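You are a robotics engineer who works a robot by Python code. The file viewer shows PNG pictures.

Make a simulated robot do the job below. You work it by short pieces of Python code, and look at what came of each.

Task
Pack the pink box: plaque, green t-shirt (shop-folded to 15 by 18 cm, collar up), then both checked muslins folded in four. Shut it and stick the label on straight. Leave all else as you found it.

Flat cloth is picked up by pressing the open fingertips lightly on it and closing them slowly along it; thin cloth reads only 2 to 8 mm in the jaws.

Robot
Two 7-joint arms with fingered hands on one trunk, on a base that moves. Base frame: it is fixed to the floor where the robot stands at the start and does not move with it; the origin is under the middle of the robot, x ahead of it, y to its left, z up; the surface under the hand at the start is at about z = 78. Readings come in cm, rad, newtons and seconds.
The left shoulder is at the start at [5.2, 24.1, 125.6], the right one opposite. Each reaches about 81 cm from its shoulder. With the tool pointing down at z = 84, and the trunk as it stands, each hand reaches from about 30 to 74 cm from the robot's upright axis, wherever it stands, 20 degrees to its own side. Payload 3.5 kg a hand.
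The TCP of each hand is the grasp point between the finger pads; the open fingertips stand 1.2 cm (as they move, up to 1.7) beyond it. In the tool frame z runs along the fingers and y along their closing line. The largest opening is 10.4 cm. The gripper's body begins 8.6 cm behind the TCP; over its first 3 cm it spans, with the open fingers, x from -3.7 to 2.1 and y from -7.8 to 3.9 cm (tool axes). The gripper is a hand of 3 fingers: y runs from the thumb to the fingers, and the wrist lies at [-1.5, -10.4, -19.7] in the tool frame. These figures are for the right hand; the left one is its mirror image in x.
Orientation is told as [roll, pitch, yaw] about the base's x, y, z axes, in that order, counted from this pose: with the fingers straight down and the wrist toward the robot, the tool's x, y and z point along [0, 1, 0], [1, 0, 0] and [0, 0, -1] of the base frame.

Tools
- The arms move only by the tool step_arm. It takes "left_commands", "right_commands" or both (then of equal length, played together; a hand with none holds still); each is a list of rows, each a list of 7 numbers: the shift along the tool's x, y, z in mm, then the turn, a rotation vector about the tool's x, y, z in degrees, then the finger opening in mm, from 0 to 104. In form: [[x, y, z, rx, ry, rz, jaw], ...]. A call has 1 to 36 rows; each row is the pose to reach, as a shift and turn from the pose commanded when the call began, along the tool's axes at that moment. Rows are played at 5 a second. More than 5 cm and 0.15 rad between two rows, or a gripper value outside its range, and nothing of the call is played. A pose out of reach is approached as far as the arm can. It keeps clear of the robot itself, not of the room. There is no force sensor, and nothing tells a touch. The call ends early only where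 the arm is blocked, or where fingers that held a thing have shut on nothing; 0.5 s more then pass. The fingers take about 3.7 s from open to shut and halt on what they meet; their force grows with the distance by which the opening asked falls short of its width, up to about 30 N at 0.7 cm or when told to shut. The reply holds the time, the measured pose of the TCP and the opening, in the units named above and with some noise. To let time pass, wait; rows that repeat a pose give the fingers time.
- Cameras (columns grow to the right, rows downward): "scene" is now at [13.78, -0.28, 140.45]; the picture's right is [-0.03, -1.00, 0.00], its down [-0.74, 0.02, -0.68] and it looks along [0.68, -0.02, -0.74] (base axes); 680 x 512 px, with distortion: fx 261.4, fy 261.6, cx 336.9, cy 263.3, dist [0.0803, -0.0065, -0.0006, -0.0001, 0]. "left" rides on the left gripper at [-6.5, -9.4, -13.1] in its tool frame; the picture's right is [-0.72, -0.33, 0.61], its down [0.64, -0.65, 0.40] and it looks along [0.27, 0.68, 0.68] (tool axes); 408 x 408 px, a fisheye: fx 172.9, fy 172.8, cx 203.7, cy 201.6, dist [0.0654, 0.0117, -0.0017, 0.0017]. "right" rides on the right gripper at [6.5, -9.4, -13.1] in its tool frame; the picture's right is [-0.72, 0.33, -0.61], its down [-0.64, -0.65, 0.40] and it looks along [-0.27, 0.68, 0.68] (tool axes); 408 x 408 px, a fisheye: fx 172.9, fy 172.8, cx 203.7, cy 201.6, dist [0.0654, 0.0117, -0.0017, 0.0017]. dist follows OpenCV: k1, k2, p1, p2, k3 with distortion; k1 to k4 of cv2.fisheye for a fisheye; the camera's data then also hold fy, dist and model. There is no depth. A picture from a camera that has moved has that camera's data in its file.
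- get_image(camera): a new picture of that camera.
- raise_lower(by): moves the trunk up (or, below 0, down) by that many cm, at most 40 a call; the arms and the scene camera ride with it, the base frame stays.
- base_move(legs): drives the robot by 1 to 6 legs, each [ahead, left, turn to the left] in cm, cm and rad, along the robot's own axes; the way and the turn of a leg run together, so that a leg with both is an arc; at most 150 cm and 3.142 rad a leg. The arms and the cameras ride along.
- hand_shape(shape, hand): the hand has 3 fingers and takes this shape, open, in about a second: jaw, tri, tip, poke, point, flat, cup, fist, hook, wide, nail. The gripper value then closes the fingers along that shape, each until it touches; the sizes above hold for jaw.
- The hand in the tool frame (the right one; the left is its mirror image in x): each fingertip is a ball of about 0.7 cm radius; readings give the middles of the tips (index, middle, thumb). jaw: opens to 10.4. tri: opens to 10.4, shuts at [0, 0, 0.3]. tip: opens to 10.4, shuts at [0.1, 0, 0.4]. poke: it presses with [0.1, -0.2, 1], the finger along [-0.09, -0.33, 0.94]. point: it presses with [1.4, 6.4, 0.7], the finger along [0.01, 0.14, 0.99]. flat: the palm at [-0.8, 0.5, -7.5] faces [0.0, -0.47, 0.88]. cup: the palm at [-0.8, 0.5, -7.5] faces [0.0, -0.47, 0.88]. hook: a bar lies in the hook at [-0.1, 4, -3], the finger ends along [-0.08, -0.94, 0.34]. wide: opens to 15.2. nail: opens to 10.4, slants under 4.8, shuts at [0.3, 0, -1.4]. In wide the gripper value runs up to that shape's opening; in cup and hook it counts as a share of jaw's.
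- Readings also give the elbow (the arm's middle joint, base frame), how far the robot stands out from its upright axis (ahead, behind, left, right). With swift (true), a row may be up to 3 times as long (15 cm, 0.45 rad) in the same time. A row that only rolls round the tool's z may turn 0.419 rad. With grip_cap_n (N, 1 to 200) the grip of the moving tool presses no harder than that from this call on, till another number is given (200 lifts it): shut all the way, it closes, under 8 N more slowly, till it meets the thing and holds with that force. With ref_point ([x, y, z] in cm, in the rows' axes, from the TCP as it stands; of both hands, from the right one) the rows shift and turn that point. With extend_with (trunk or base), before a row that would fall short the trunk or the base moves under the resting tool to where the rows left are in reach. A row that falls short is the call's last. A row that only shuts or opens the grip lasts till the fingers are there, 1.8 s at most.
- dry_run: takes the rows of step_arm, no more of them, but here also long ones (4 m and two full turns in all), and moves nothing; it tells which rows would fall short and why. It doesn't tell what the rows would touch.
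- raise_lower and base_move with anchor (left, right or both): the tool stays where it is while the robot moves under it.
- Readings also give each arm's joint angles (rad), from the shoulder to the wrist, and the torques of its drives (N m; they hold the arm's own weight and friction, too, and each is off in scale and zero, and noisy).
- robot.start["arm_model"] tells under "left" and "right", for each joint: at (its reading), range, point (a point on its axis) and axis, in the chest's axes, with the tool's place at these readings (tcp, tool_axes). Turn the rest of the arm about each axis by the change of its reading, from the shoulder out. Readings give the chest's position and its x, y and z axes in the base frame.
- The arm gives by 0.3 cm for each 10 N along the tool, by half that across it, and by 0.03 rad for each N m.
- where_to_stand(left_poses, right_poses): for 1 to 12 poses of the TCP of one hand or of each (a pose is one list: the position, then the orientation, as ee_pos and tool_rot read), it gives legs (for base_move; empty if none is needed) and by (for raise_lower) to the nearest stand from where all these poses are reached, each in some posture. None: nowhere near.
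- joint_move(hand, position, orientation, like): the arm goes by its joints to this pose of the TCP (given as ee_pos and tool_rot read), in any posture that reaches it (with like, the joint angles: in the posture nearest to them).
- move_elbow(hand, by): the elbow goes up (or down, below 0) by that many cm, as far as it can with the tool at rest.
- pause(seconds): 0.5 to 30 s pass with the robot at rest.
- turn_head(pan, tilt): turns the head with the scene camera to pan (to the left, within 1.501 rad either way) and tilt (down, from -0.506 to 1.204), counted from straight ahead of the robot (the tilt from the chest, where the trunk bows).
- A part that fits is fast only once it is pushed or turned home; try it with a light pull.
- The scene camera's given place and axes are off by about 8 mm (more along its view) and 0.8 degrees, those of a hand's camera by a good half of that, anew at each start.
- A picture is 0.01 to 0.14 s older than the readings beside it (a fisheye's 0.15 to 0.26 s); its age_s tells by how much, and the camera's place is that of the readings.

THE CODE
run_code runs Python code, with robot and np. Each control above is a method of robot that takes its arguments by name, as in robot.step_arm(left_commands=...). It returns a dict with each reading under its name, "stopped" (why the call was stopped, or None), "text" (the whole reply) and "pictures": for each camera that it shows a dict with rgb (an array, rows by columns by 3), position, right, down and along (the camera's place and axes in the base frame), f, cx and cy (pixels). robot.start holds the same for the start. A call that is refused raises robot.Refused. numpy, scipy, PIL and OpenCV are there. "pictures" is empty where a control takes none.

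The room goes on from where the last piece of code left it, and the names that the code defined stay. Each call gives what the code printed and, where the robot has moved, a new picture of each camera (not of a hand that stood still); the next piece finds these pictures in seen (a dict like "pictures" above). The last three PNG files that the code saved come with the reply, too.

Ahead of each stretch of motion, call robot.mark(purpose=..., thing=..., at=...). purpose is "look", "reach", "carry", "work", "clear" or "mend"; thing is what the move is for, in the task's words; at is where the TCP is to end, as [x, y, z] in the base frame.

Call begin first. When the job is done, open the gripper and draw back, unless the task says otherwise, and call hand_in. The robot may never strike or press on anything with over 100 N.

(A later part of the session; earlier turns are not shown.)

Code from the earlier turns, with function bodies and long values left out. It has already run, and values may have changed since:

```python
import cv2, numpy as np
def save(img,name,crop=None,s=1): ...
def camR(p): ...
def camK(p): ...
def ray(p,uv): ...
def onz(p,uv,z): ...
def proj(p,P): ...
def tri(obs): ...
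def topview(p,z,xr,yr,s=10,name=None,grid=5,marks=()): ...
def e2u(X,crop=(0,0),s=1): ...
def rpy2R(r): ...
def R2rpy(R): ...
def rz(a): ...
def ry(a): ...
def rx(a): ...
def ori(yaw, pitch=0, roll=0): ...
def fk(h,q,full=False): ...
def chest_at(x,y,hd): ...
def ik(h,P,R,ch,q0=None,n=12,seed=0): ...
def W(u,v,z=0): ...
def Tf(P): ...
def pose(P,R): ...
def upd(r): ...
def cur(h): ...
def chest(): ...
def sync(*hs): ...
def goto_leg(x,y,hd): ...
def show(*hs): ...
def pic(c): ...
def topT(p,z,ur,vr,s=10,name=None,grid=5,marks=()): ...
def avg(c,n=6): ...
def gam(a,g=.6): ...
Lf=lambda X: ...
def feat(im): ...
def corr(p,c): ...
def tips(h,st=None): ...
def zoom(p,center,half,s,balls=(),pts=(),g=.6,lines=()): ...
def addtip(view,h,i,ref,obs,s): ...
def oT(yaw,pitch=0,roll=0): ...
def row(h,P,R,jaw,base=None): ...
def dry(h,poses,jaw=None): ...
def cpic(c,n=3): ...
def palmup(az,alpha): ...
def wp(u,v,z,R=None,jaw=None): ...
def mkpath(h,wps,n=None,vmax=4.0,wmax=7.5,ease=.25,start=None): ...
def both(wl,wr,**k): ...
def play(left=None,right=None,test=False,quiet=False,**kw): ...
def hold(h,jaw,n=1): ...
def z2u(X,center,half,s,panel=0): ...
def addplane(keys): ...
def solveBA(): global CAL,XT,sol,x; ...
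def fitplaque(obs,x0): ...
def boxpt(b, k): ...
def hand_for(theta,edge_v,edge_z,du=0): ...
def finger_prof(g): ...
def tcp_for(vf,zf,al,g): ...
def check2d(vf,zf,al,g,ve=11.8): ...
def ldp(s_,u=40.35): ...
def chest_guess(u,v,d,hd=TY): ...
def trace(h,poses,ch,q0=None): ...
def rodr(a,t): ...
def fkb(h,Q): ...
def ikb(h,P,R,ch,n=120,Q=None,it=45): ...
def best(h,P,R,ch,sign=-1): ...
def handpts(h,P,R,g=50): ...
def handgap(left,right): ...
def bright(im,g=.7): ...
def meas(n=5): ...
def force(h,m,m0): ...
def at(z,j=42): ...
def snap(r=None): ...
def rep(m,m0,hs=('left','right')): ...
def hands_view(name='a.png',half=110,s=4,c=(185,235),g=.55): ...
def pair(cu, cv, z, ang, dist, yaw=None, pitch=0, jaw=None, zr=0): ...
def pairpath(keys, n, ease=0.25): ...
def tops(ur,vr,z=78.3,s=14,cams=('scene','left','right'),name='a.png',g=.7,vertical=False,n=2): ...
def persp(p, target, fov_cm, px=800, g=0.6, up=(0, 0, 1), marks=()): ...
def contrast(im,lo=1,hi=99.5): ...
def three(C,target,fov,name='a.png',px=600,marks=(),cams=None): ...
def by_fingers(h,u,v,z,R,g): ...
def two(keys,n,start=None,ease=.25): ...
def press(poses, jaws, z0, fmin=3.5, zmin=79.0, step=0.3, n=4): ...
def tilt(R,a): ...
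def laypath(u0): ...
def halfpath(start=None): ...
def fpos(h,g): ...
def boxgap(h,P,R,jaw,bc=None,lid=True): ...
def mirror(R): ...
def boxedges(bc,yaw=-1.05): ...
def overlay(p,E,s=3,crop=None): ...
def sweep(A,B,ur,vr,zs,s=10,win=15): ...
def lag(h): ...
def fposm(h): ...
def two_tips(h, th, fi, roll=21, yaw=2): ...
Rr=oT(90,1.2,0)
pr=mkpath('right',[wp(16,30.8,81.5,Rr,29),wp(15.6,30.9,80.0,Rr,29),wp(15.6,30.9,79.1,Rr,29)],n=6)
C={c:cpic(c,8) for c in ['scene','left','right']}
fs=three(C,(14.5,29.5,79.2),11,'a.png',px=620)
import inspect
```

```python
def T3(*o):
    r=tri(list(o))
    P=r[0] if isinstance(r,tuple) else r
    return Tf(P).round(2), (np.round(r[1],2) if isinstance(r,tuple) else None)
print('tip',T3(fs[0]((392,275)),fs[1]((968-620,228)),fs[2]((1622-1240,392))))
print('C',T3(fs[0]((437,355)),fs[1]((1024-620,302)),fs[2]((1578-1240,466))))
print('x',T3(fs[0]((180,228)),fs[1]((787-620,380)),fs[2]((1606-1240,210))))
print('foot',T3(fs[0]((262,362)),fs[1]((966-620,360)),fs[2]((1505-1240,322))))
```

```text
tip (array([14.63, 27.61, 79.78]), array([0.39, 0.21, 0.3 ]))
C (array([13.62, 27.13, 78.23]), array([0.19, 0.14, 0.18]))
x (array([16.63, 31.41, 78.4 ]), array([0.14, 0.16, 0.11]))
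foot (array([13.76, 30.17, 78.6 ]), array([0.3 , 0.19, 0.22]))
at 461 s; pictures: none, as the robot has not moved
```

```python
robot.mark(purpose='mend',thing='white checked muslin',at=list(W(14.4,29.1,79.15)))
Rr=oT(14,-2.5,0)
pr=mkpath('right',[wp(15.2,29.8,84,oT(45,0,0),20),wp(14.4,29.1,82,Rr,30),wp(14.4,29.1,80.2,Rr,30),wp(14.4,29.1,79.2,Rr,30)],wmax=8)
print(len(pr)); play(right=pr,test=True)
play(right=pr); print(lag('right'),[Tf(t).round(2) for t in tips('right')])
C={c:cpic(c,4) for c in ['scene','left','right']}
fs=three(C,(14.5,29.5,79.2),14,'a.png',px=620)
```

```text
14
14 rows: every row is in reach
t 463.9 stopped None base [18.41, 17.0, -0.086] chest [23.36, 16.52, 119.13]
right T [14.42 29.12 79.37] err [0.02 0.02 0.17] rpyT [ 0.   2.6 14.1] gap 3.08 q [0.867, 0.438, -1.499, 2.143, 0.178, -1.576, 1.328] elb [ 5. -3. 98.]
0.17000000000004434 [array([16.4 , 30.21, 78.8 ]), array([16.8 , 28.52, 78.77]), array([12.09, 28.53, 79.21])]
at 464 s; pictures: scene, right, a.png
```

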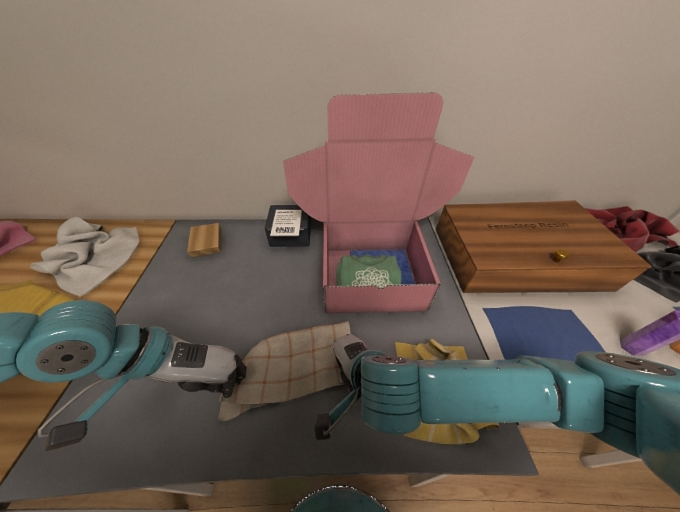

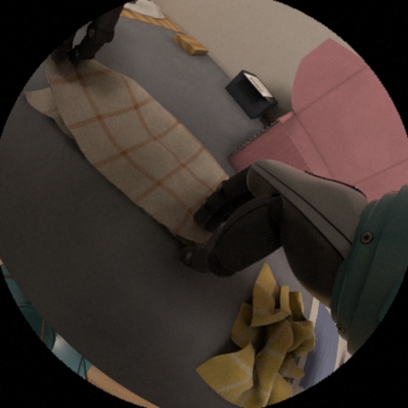

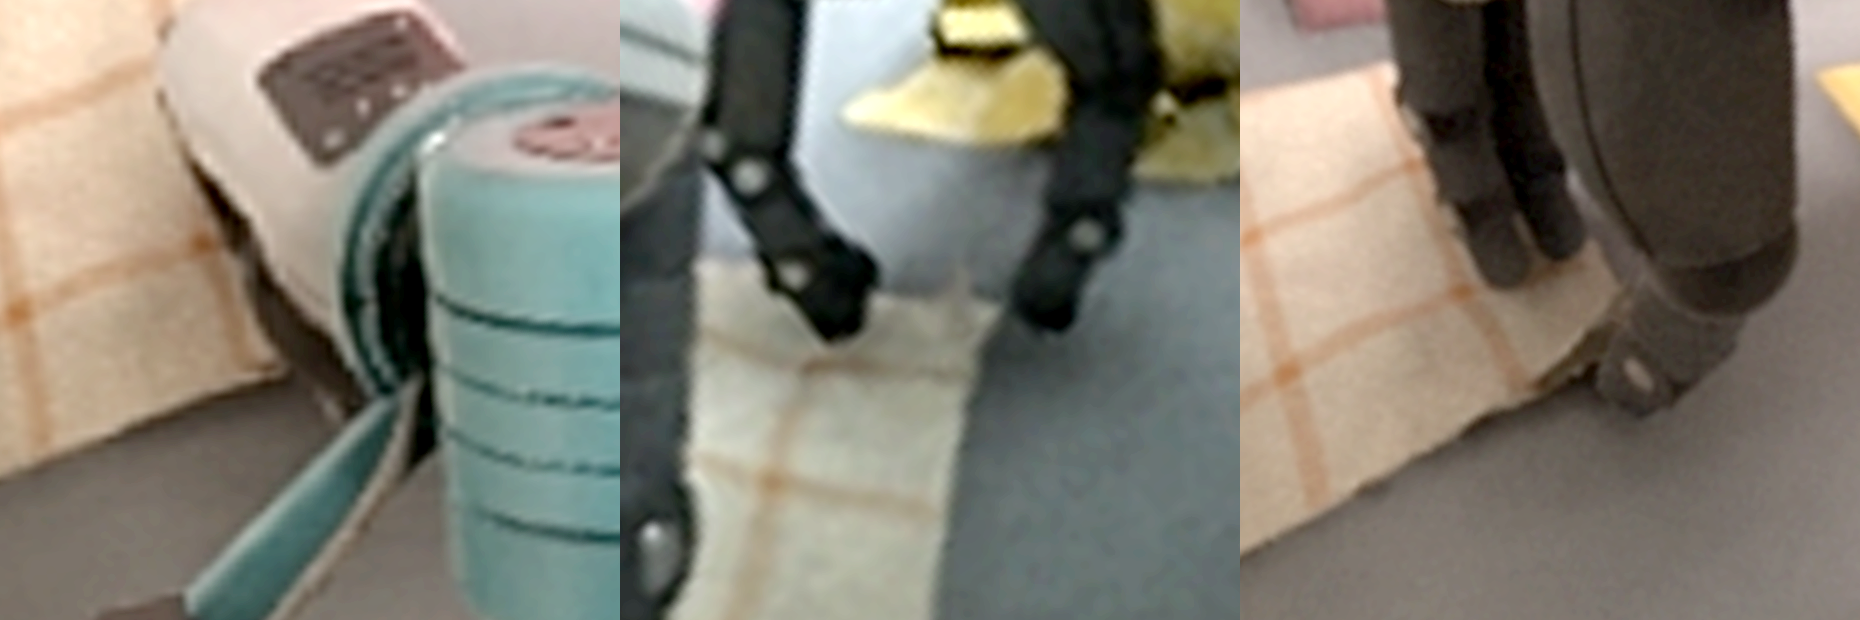

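```python
play(right=hold('right',0),quiet=True); print(lag('right'),[Tf(t).round(2) for t in tips('right')])
C={c:cpic(c,3) for c in ['left','right']}
fs=three(C,(14.5,29.5,79.2),14,'a.png',px=620)
```

```text
0.13000000000003809 [array([14.68, 29.45, 78.95]), array([14.73, 28.01, 79.07]), array([13.63, 28.7 , 79.07])]
at 467 s; pictures: scene, right, a.png
```

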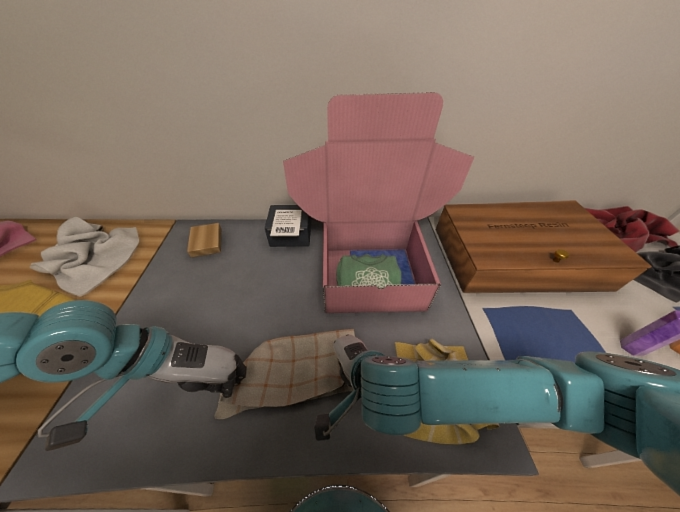

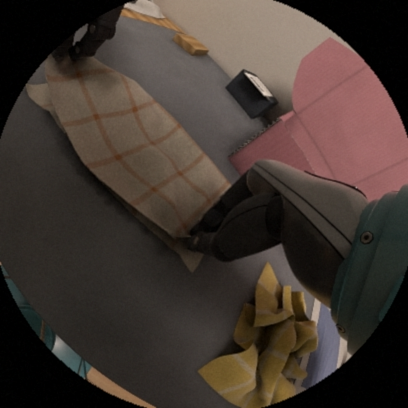

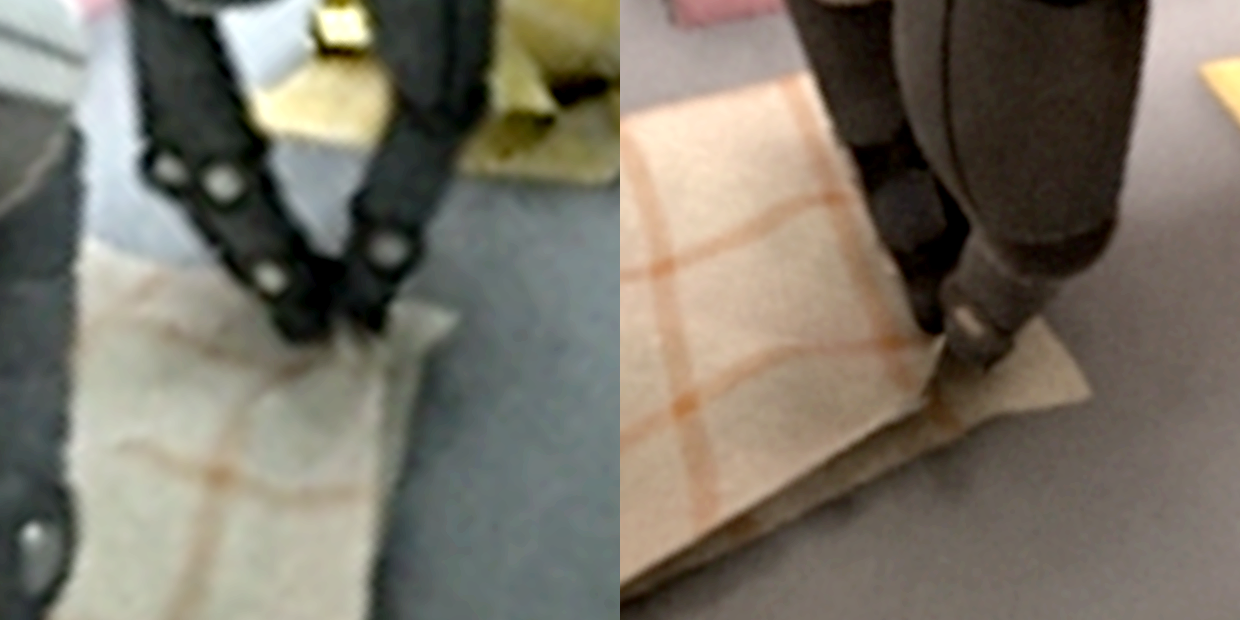

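```python
robot.mark(purpose='mend',thing='white checked muslin',at=list(W(29,54.5,90)))
RL=oT(-82,0.5,0)
wl=[wp(12.5,50.6,85.5,RL,0),wp(17,51.8,89.5,RL,0),wp(23,53.2,91,RL,0),wp(29,54.3,90,RL,0)]
wr=[wp(15,29.0,83.5,oT(13,-1,0),0),wp(19,30.0,88.8,oT(10,0,0),0),wp(24,31.3,91,oT(8,0,0),0),wp(28,32.3,90.5,oT(6,0,0),0)]
D=both(wl,wr,n=13)
print([round(float(np.linalg.norm(a[0]-b[0])),1) for a,b in zip(D['left'],D['right'])])
play(**D,test=True)
play(**D)
C={c:cpic(c,3) for c in ['scene','left','right']}
fs=three(C,(20,42,82),55,'a.png',px=620)
topT(C['scene'],78.2,(0,36),(15,65),s=22,name='t.png')
```

```text
[22.2, 22.2, 22.1, 22.3, 22.5, 22.5, 22.5, 22.5, 22.4, 22.3, 22.1, 22.1, 22.0]
13 rows: every row is in reach
t 469.5 stopped None base [18.41, 17.0, -0.086] chest [23.39, 16.5, 119.14]
left T [29.03 54.17 90.05] err [ 0.03 -0.13  0.05] rpyT [  0.1  -0.5 -81.7] gap 0.0 q [1.672, 0.937, -1.817, 1.566, 2.14, -0.89, -1.08] elb [  6.  78. 117.]
right T [28.05 32.26 90.53] err [ 0.05 -0.04  0.03] rpyT [0.1 0.  6.1] gap 0.0 q [1.138, 0.236, -1.229, 1.833, 0.436, -1.66, 1.194] elb [ 11.   3. 103.]
at 470 s; pictures: scene, right, left, a.png, t.png
```

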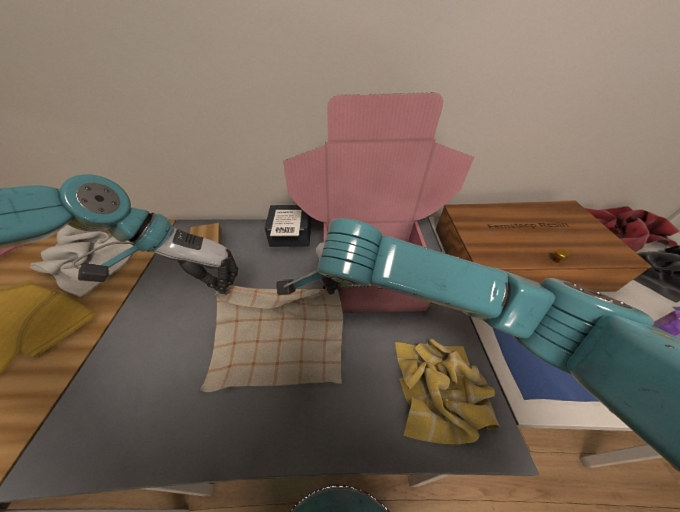

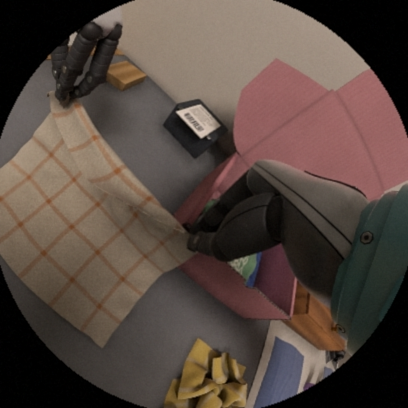

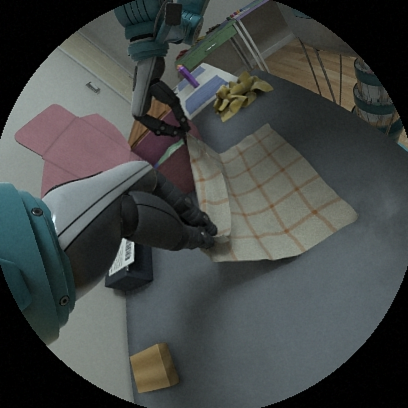

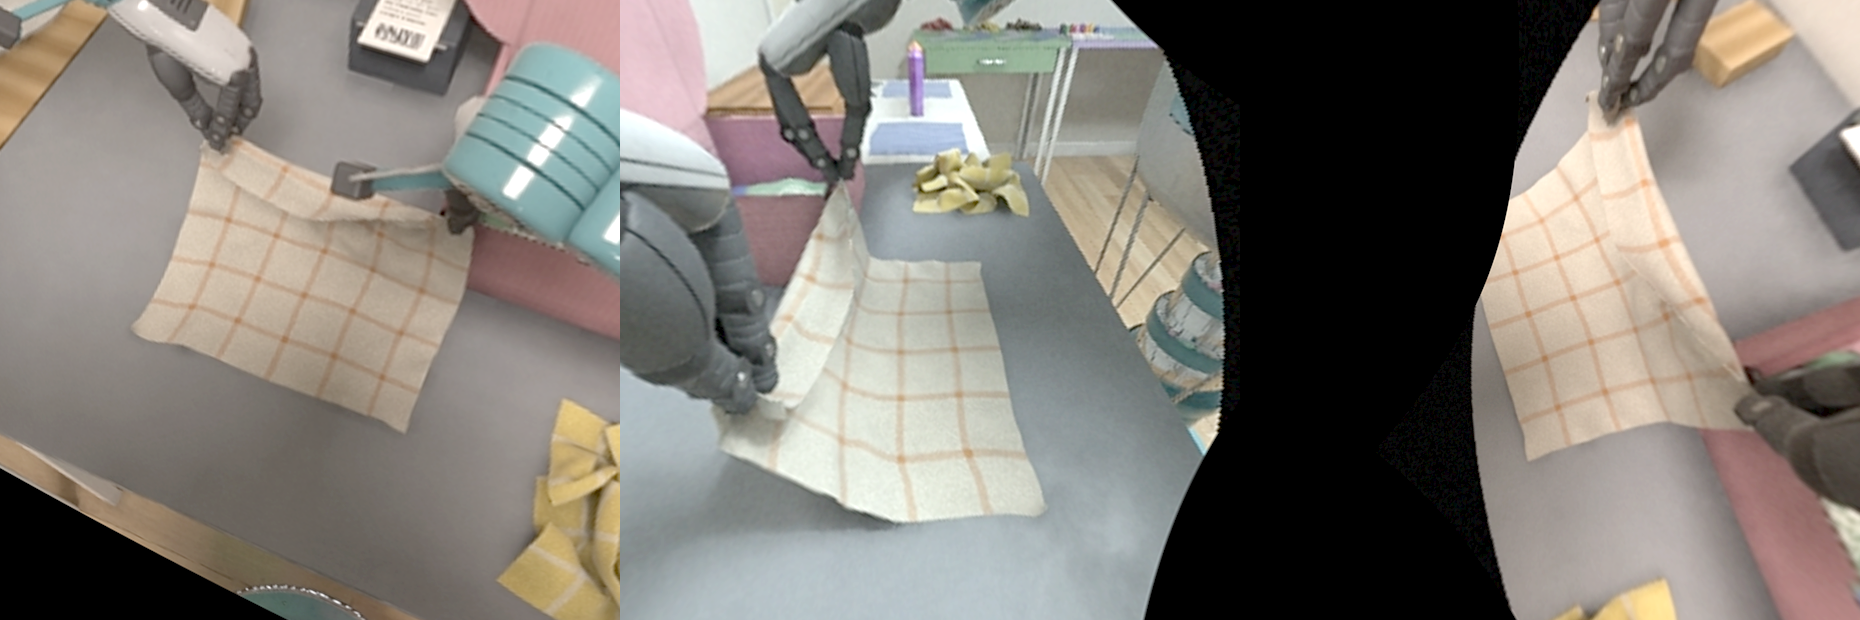

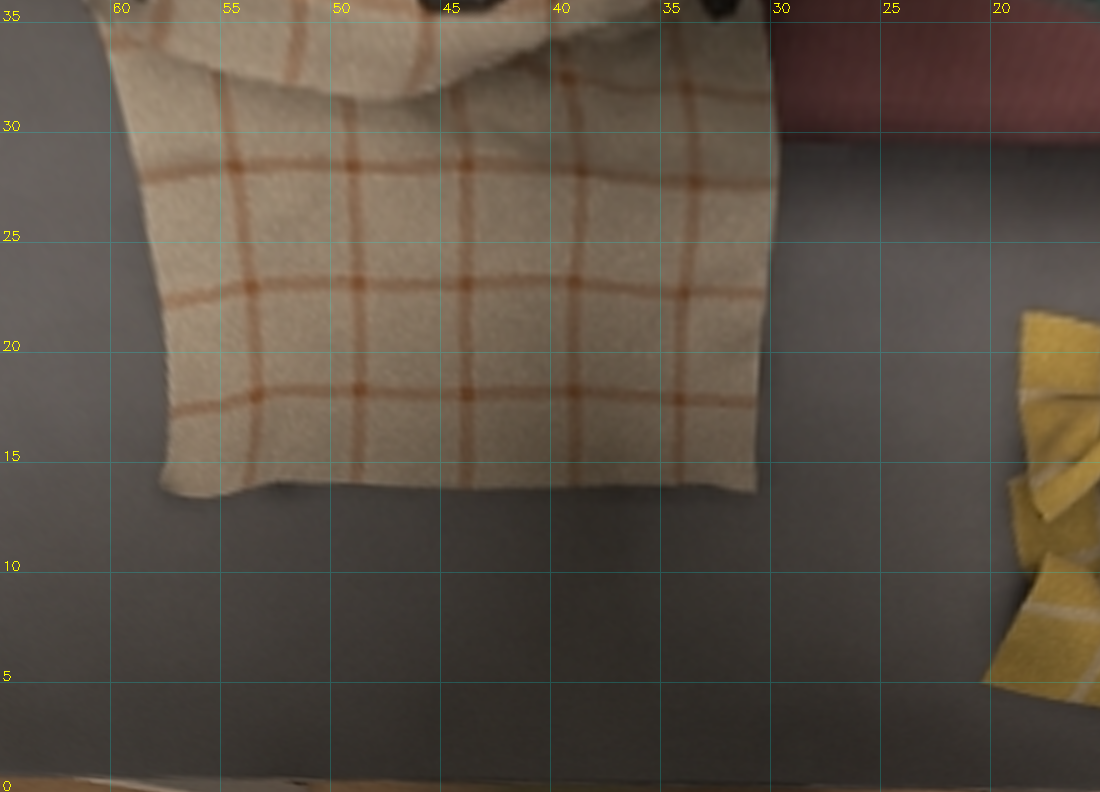

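```python
robot.mark(purpose='work',thing='white checked muslin',at=list(W(16,54.4,80.3)))
RL2=oT(-90,0.5,0)
wl=[wp(24,54.5,89,oT(-85,.5,0),0),wp(19,54.5,85.6,oT(-88,.5,0),0),wp(16.3,54.5,81.8,RL2,0)]
wr=[wp(24,32.1,88.4,oT(5,2,0),0),wp(19.8,32,85.2,oT(3,5,0),0),wp(17.4,32,81.8,oT(2,8,0),0)]
D=both(wl,wr,n=11)
play(**D,test=True)
play(**D)
C={c:cpic(c,3) for c in ['scene','left','right']}
fs=three(C,(18,43,80),55,'a.png',px=620)
topT(C['scene'],78.2,(0,36),(20,70),s=22,name='t.png')
```

```text
11 rows: every row is in reach
t 472.2 stopped None base [18.41, 17.0, -0.086] chest [23.37, 16.51, 119.15]
left T [16.32 54.39 81.82] err [ 0.02 -0.11  0.02] rpyT [  0.1  -0.4 -89.7] gap 0.0 q [1.552, 1.136, -1.986, 1.937, 1.951, -0.656, -1.133] elb [  0.  82. 115.]
right T [17.36 32.03 81.8 ] err [-0.04  0.03  0.  ] rpyT [-0.  -7.8  2.2] gap 0.0 q [0.901, 0.274, -1.553, 2.061, -0.014, -1.761, 1.525] elb [ 6.  2. 97.]
at 472 s; pictures: scene, right, left, a.png, t.png
```

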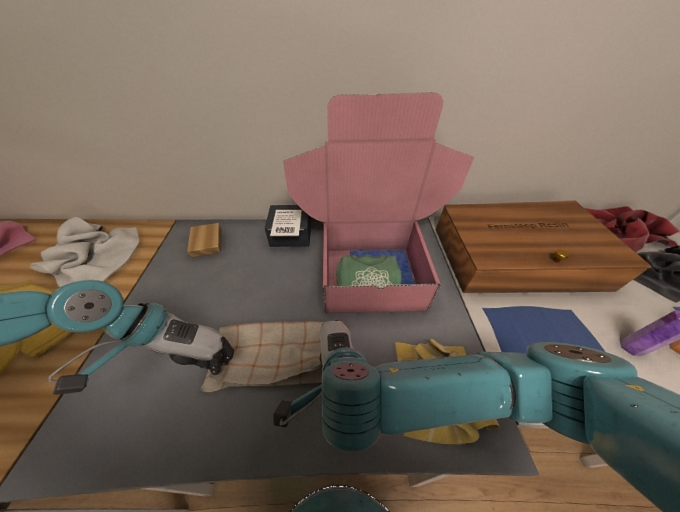

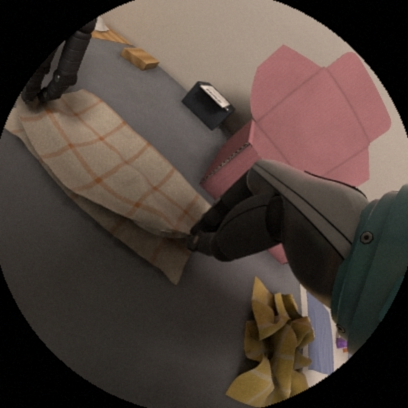

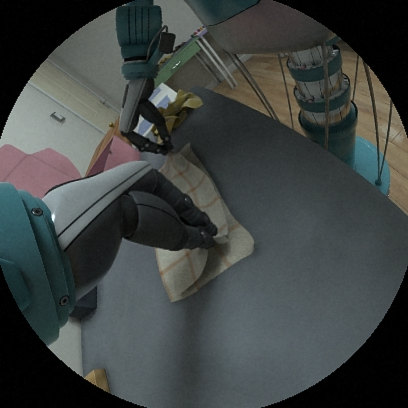

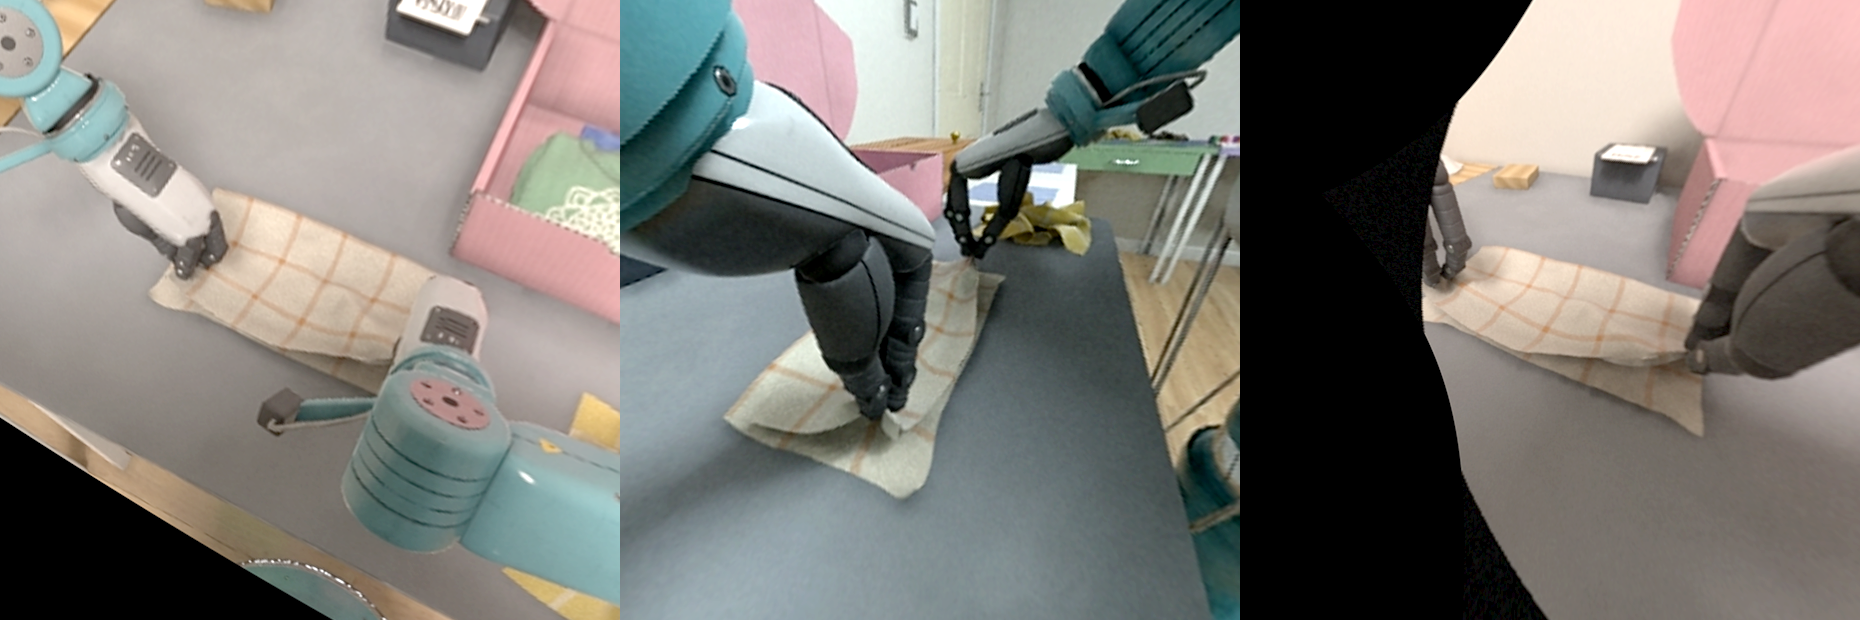

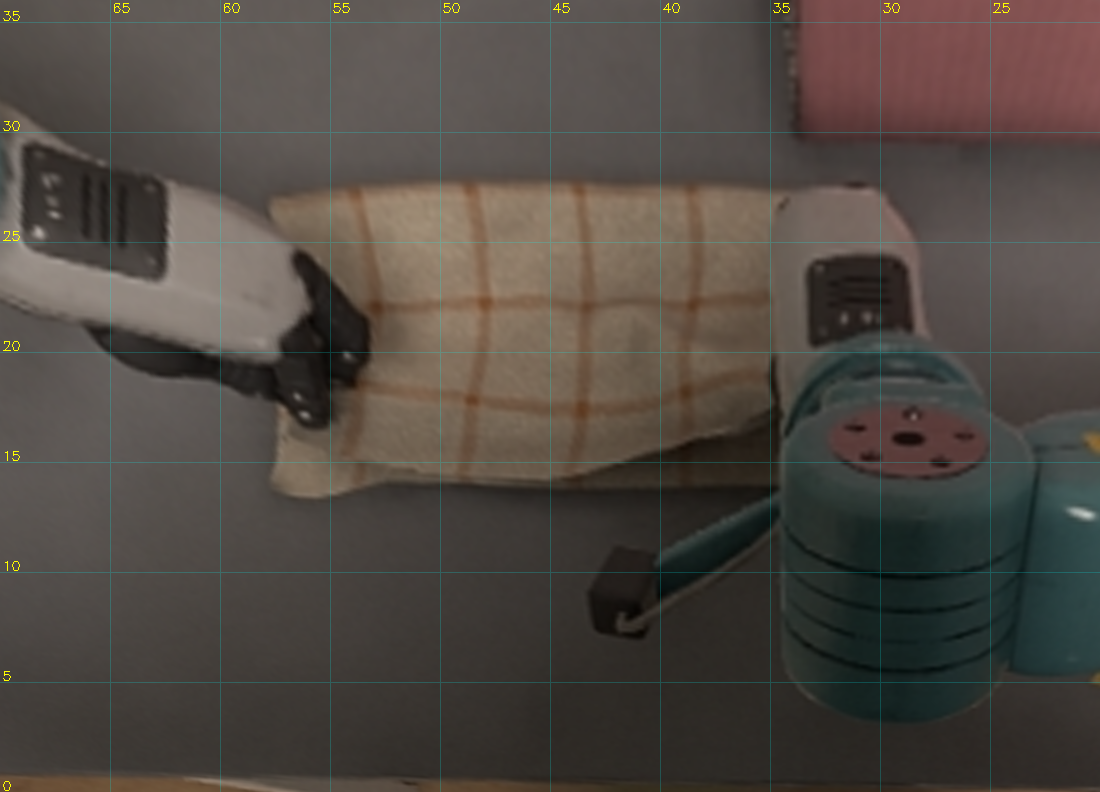

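```python
D=both([wp(16.3,54.5,79.5,RL2,0)],[wp(17.2,32,79.7,oT(2,4,0),0)],n=3)
play(**D,quiet=True); print(lag('left'),lag('right'))
robot.mark(purpose='clear',thing='white checked muslin',at=list(W(14,55,84)))
play(left=[(W(16.3,55.3,79.5),RL2,24)],right=[(W(16.3,32,79.7),oT(2,2,0),20)],quiet=True)
D=both([wp(16.2,55.6,80.5,RL2,26),wp(16,55,83,RL2,30),wp(15.6,53,85,RL2,40)],[wp(14,31.8,79.7,oT(2,1,0),20),wp(12,31.8,80,oT(2,1,0),20),wp(13,31.5,85,oT(10,1,0),30)],n=7)
play(**D)
C={c:cpic(c,3) for c in ['scene','left','right']}
fs=three(C,(18,43,80),55,'a.png',px=620)
topT(C['scene'],78.2,(0,36),(20,70),s=22,name='t.png')
```

```text
0.08000000000004093 0.03000000000004377
t 476.0 stopped None base [18.41, 17.0, -0.086] chest [23.39, 16.51, 119.11]
left T [15.63 52.86 85.04] err [ 0.03 -0.14  0.04] rpyT [  0.1  -0.3 -90.1] gap 4.0 q [1.604, 1.159, -1.948, 2.039, 1.885, -0.707, -0.993] elb [ -0.  82. 116.]
right T [12.99 31.47 85.04] err [-0.01 -0.03  0.04] rpyT [ 0.2 -1.   9.9] gap 2.94 q [0.918, 0.309, -1.492, 2.255, 0.159, -1.843, 1.421] elb [ 7.  1. 98.]
at 476 s; pictures: scene, right, left, a.png, t.png
```

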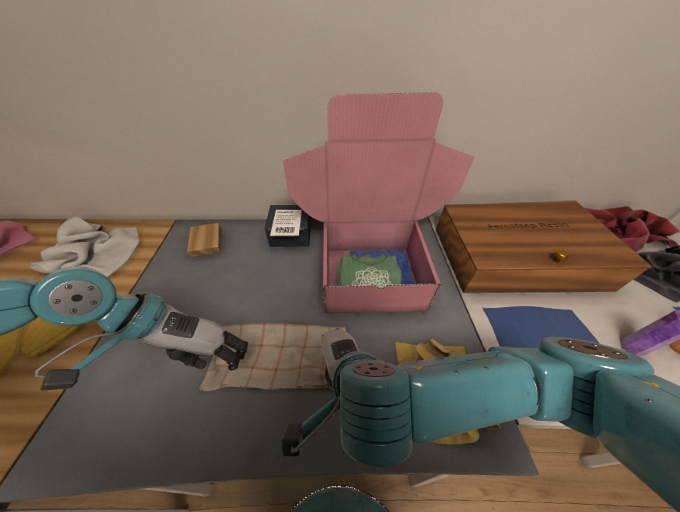

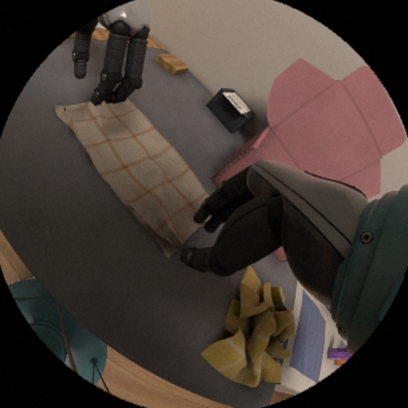

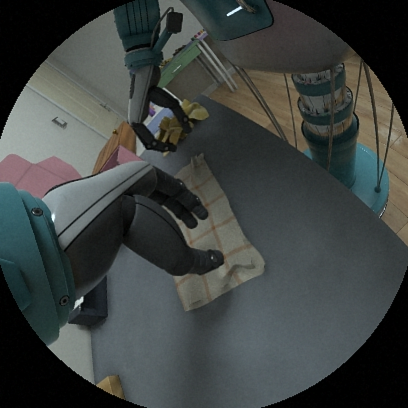

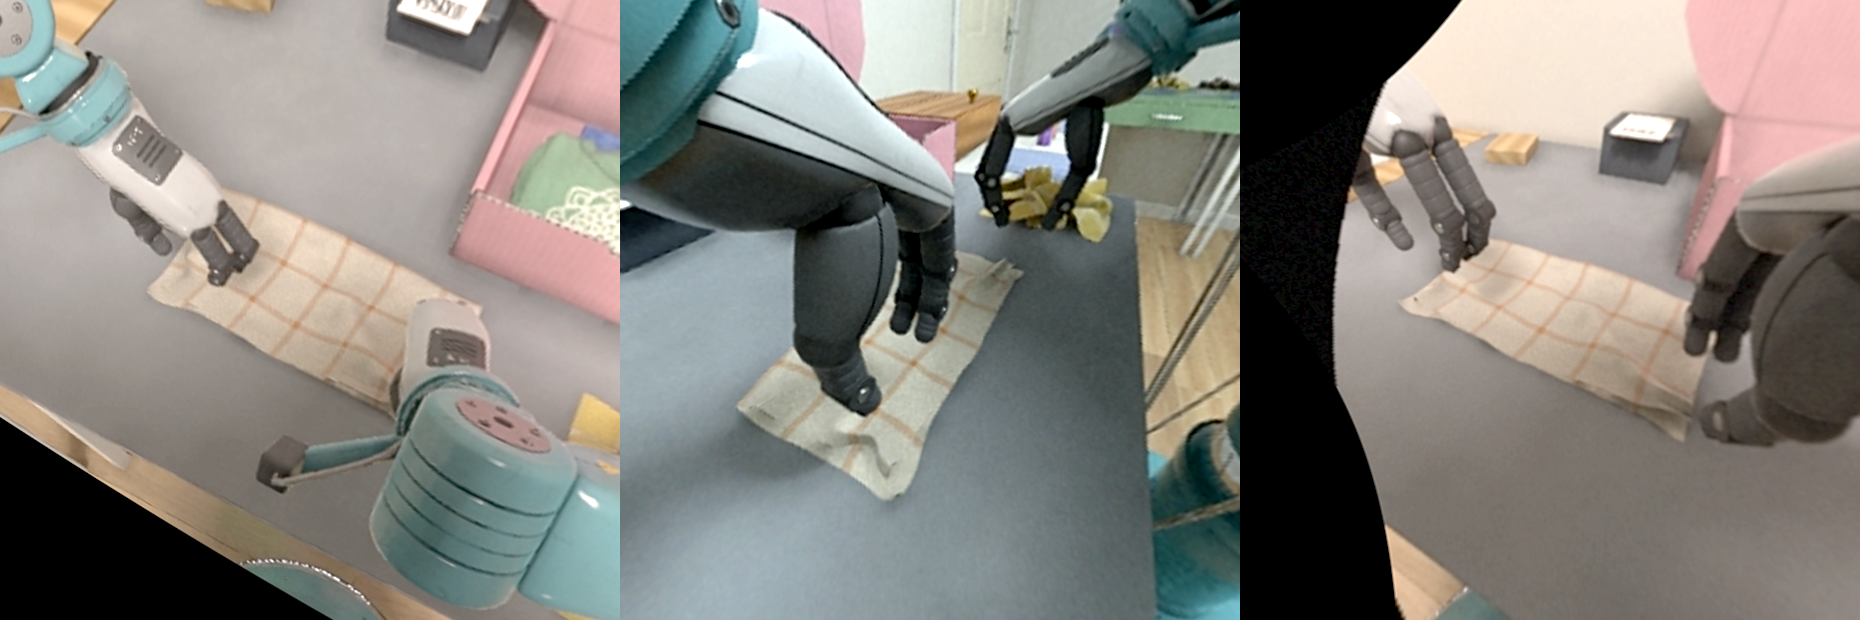

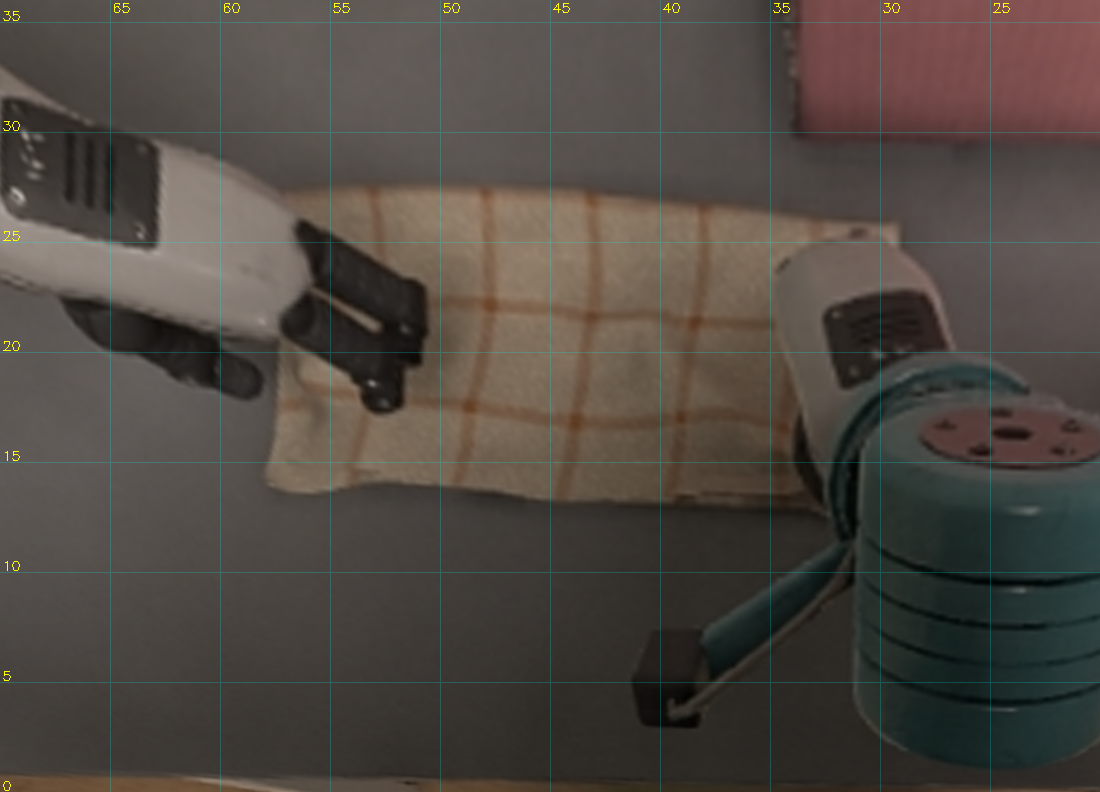

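```python
C={c:cpic(c,5) for c in ['scene','left','right']}
fs=three(C,(48,22,100),70,'a.png',px=900,cams=['scene','right'])
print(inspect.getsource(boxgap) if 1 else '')
```

```text
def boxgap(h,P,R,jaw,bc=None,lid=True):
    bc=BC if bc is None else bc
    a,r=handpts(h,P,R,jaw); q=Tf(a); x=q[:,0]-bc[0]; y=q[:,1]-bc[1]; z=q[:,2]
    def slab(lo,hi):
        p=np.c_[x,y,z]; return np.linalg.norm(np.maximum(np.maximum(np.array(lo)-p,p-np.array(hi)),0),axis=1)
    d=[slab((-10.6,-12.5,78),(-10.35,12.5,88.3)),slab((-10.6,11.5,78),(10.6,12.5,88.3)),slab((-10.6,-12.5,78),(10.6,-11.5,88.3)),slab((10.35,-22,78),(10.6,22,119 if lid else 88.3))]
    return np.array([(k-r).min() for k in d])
at 476 s; pictures: a.png
```

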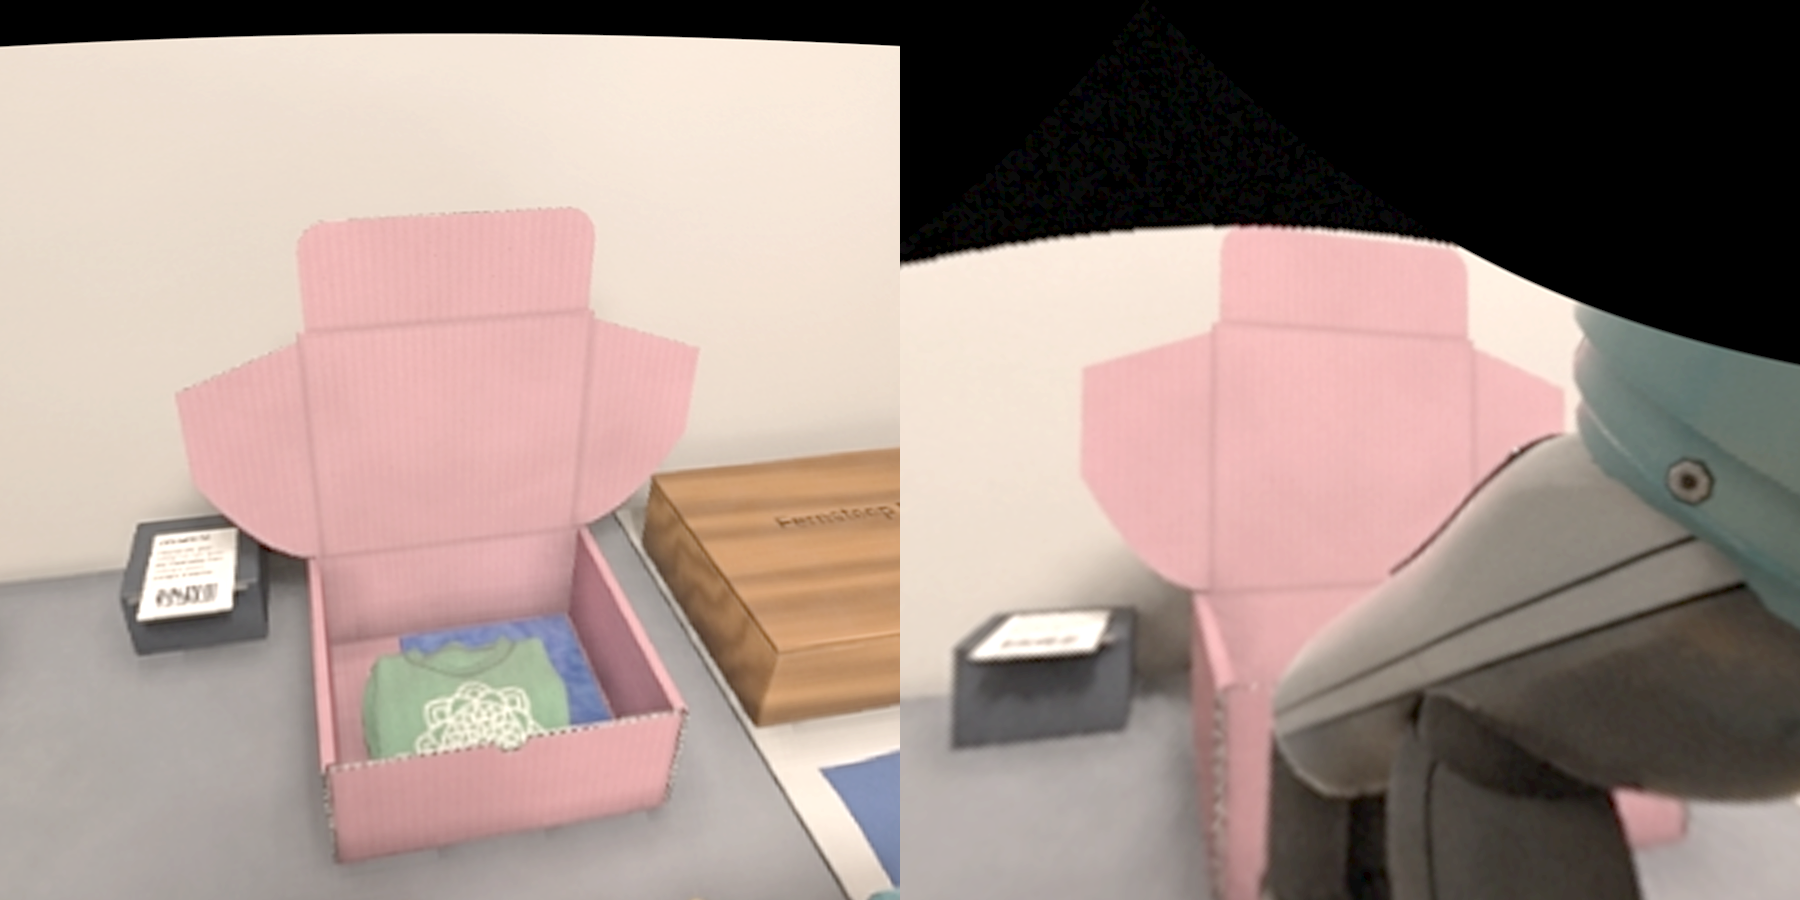

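```python
for n,a,b in [('Lwing tip',(176,395),(1083,368)),('Lwing low',(194,490),(1080,477)),('L top',(298,332),(1212,325)),('R top',(593,312),(1473,341)),('Rwing tip',(699,347),(1564,389)),('L hinge',(318,556),(1208,590)),('flapL',(298,245),(1223,240)),('flapR',(596,230),(1466,265))]:
    print(n,T3(fs[0](a),fs[1]((b[0]-900,b[1]))))
```

```text
Lwing tip (array([ 50.09,  41.58, 105.74]), array([0.11, 0.11]))
Lwing low (array([49.43, 41.55, 97.88]), array([0.11, 0.11]))
L top (array([ 50.56,  32.48, 109.65]), array([0.12, 0.12]))
R top (array([ 49.82,  10.39, 109.68]), array([0.15, 0.15]))
Rwing tip (array([ 49.98,   1.04, 105.9 ]), array([0.11, 0.11]))
L hinge (array([50.18, 32.7 , 89.38]), array([0.21, 0.21]))
flapL (array([ 49.86,  31.82, 116.17]), array([0.17, 0.17]))
flapR (array([ 49.36,  11.1 , 116.13]), array([0.02, 0.02]))
at 476 s; pictures: none, as the robot has not moved
```

```python
RL=oT(-94,0.5,0); RR=oT(85,1.2,0)
pl=(W(15.1,44.15,79.1),RL,50); prr=(W(25.1,43.15,79.1),RR,50)
print('gap',handgap([pl],[prr]), handgap([(pl[0],RL,0)],[(prr[0],RR,0)]))
wl=[wp(15.1,47,85,RL,50),wp(15.1,44.3,82,RL,50),wp(15.1,44.15,80.2,RL,50)]
wr=[wp(20,33.5,86,oT(45,1,0),45),wp(25.1,39.5,85,oT(80,1,0),50),wp(25.1,43.0,82.2,RR,50),wp(25.1,43.15,80.2,RR,50)]
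D=both(wl,wr,n=15); print(handgap(**D))
print(np.array([boxgap('right',*r) for r in D['right']]).min(0))
play(**D,test=True)
# in-box poses
for bu,bv in [(-19,21),(-18,23)]:
  ch=chest_guess(bu,bv,7)
  for v,z,t,lean in [(29,103,10,0),(28.5,94,18,0),(16.7,83.7,20,0)]:
    a=(W(34.8,v,z),tilt(oT(-90,0,0),t),0); b=(W(44.8,v,z),tilt(oT(86,0,0),t),0)
    print(bu,bv,v,z,boxgap('left',*a).round(1),boxgap('right',*b).round(1),handgap([a],[b]),best('left',a[0],a[1],ch)[0],best('right',b[0],b[1],ch)[0])
```

```text
gap [4.4] [4.4]
[12.9 12.3 11.3 10.   8.7  7.6  6.7  6.2  6.1  5.9  5.8  5.4  4.8  4.5  4.4]
[ 4.22  4.22 19.35 19.66]
15 rows: every row is in reach
-19 21 29 103 [13.6 13.5 21.8 12.8] [19.1 13.2 22.5  3.9] [3.2] 0.9328012647452284 0.21347176619127048
-19 21 28.5 94 [ 5.6  5.6 15.4 14.3] [14.1  4.9 16.4  4.3] [2.6] 0.8032254671139196 0.4099328182638523
-19 21 16.7 83.7 [ 1.2  8.1  1.1 14.3] [ 4.1 10.5  1.6  4.3] [2.5] 0.7013954625442878 0.7107732714518296
-18 23 29 103 [13.6 13.5 21.8 12.8] [19.1 13.2 22.5  3.9] [3.2] 0.8961083527166707 0.3894492220063959
-18 23 28.5 94 [ 5.6  5.6 15.4 14.3] [14.1  4.9 16.4  4.3] [2.6] 0.7714142233915584 0.5147593146560273
-18 23 16.7 83.7 [ 1.2  8.1  1.1 14.3] [ 4.1 10.5  1.6  4.3] [2.5] 0.6570174121948066 0.7941654136760901
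at 476 s; pictures: scene
```

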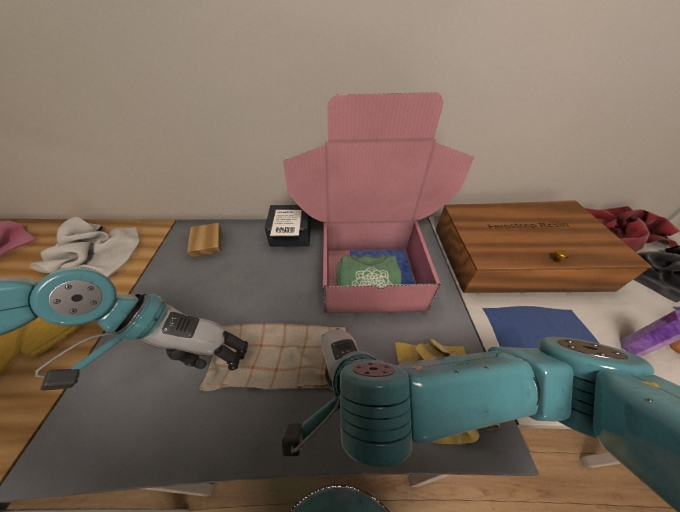

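```python
robot.mark(purpose='reach',thing='white checked muslin',at=list(W(20,43.6,79.2)))
wl=[wp(15.1,47,85,RL,50),wp(15.1,44.3,82,RL,50),wp(15.1,44.15,80.2,RL,50),wp(15.1,44.15,79.25,RL,50)]
wr=[wp(20,33.5,86,oT(45,1,0),45),wp(25.1,39.5,85,oT(80,1,0),50),wp(25.1,43.0,82.2,RR,50),wp(25.1,43.15,80.2,RR,50),wp(25.1,43.15,79.25,RR,50)]
D=both(wl,wr,n=16); play(**D)
for h in ['left','right']: print(h,lag(h),[Tf(t).round(2) for t in tips(h)])
C={c:cpic(c,3) for c in ['scene','left','right']}
fs=three(C,(20,43.6,79),42,'a.png',px=620)
```

```text
t 479.6 stopped None base [18.41, 17.0, -0.086] chest [23.38, 16.51, 119.08]
left T [15.11 43.99 79.29] err [ 0.01 -0.16  0.04] rpyT [  0.1  -0.7 -93.7] gap 4.9 q [1.517, 0.834, -2.039, 1.948, 1.691, -0.501, -0.768] elb [  7.  76. 113.]
right T [25.1  43.18 79.33] err [-0.    0.03  0.08] rpyT [ 0.1 -1.1 84.8] gap 4.87 q [1.211, 0.073, -1.513, 1.208, 1.374, -0.796, -0.452] elb [ 12.   8. 104.]
left 0.040000000000048885 [array([14.3, 40.9, 78.9]), array([16.04, 40.71, 78.93]), array([15.32, 47.27, 78.93])]
right 0.08000000000004093 [array([24.76, 46.5 , 78.93]), array([26.53, 46.19, 79.04]), array([24.82, 39.92, 78.98])]
at 480 s; pictures: scene, right, left, a.png
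```

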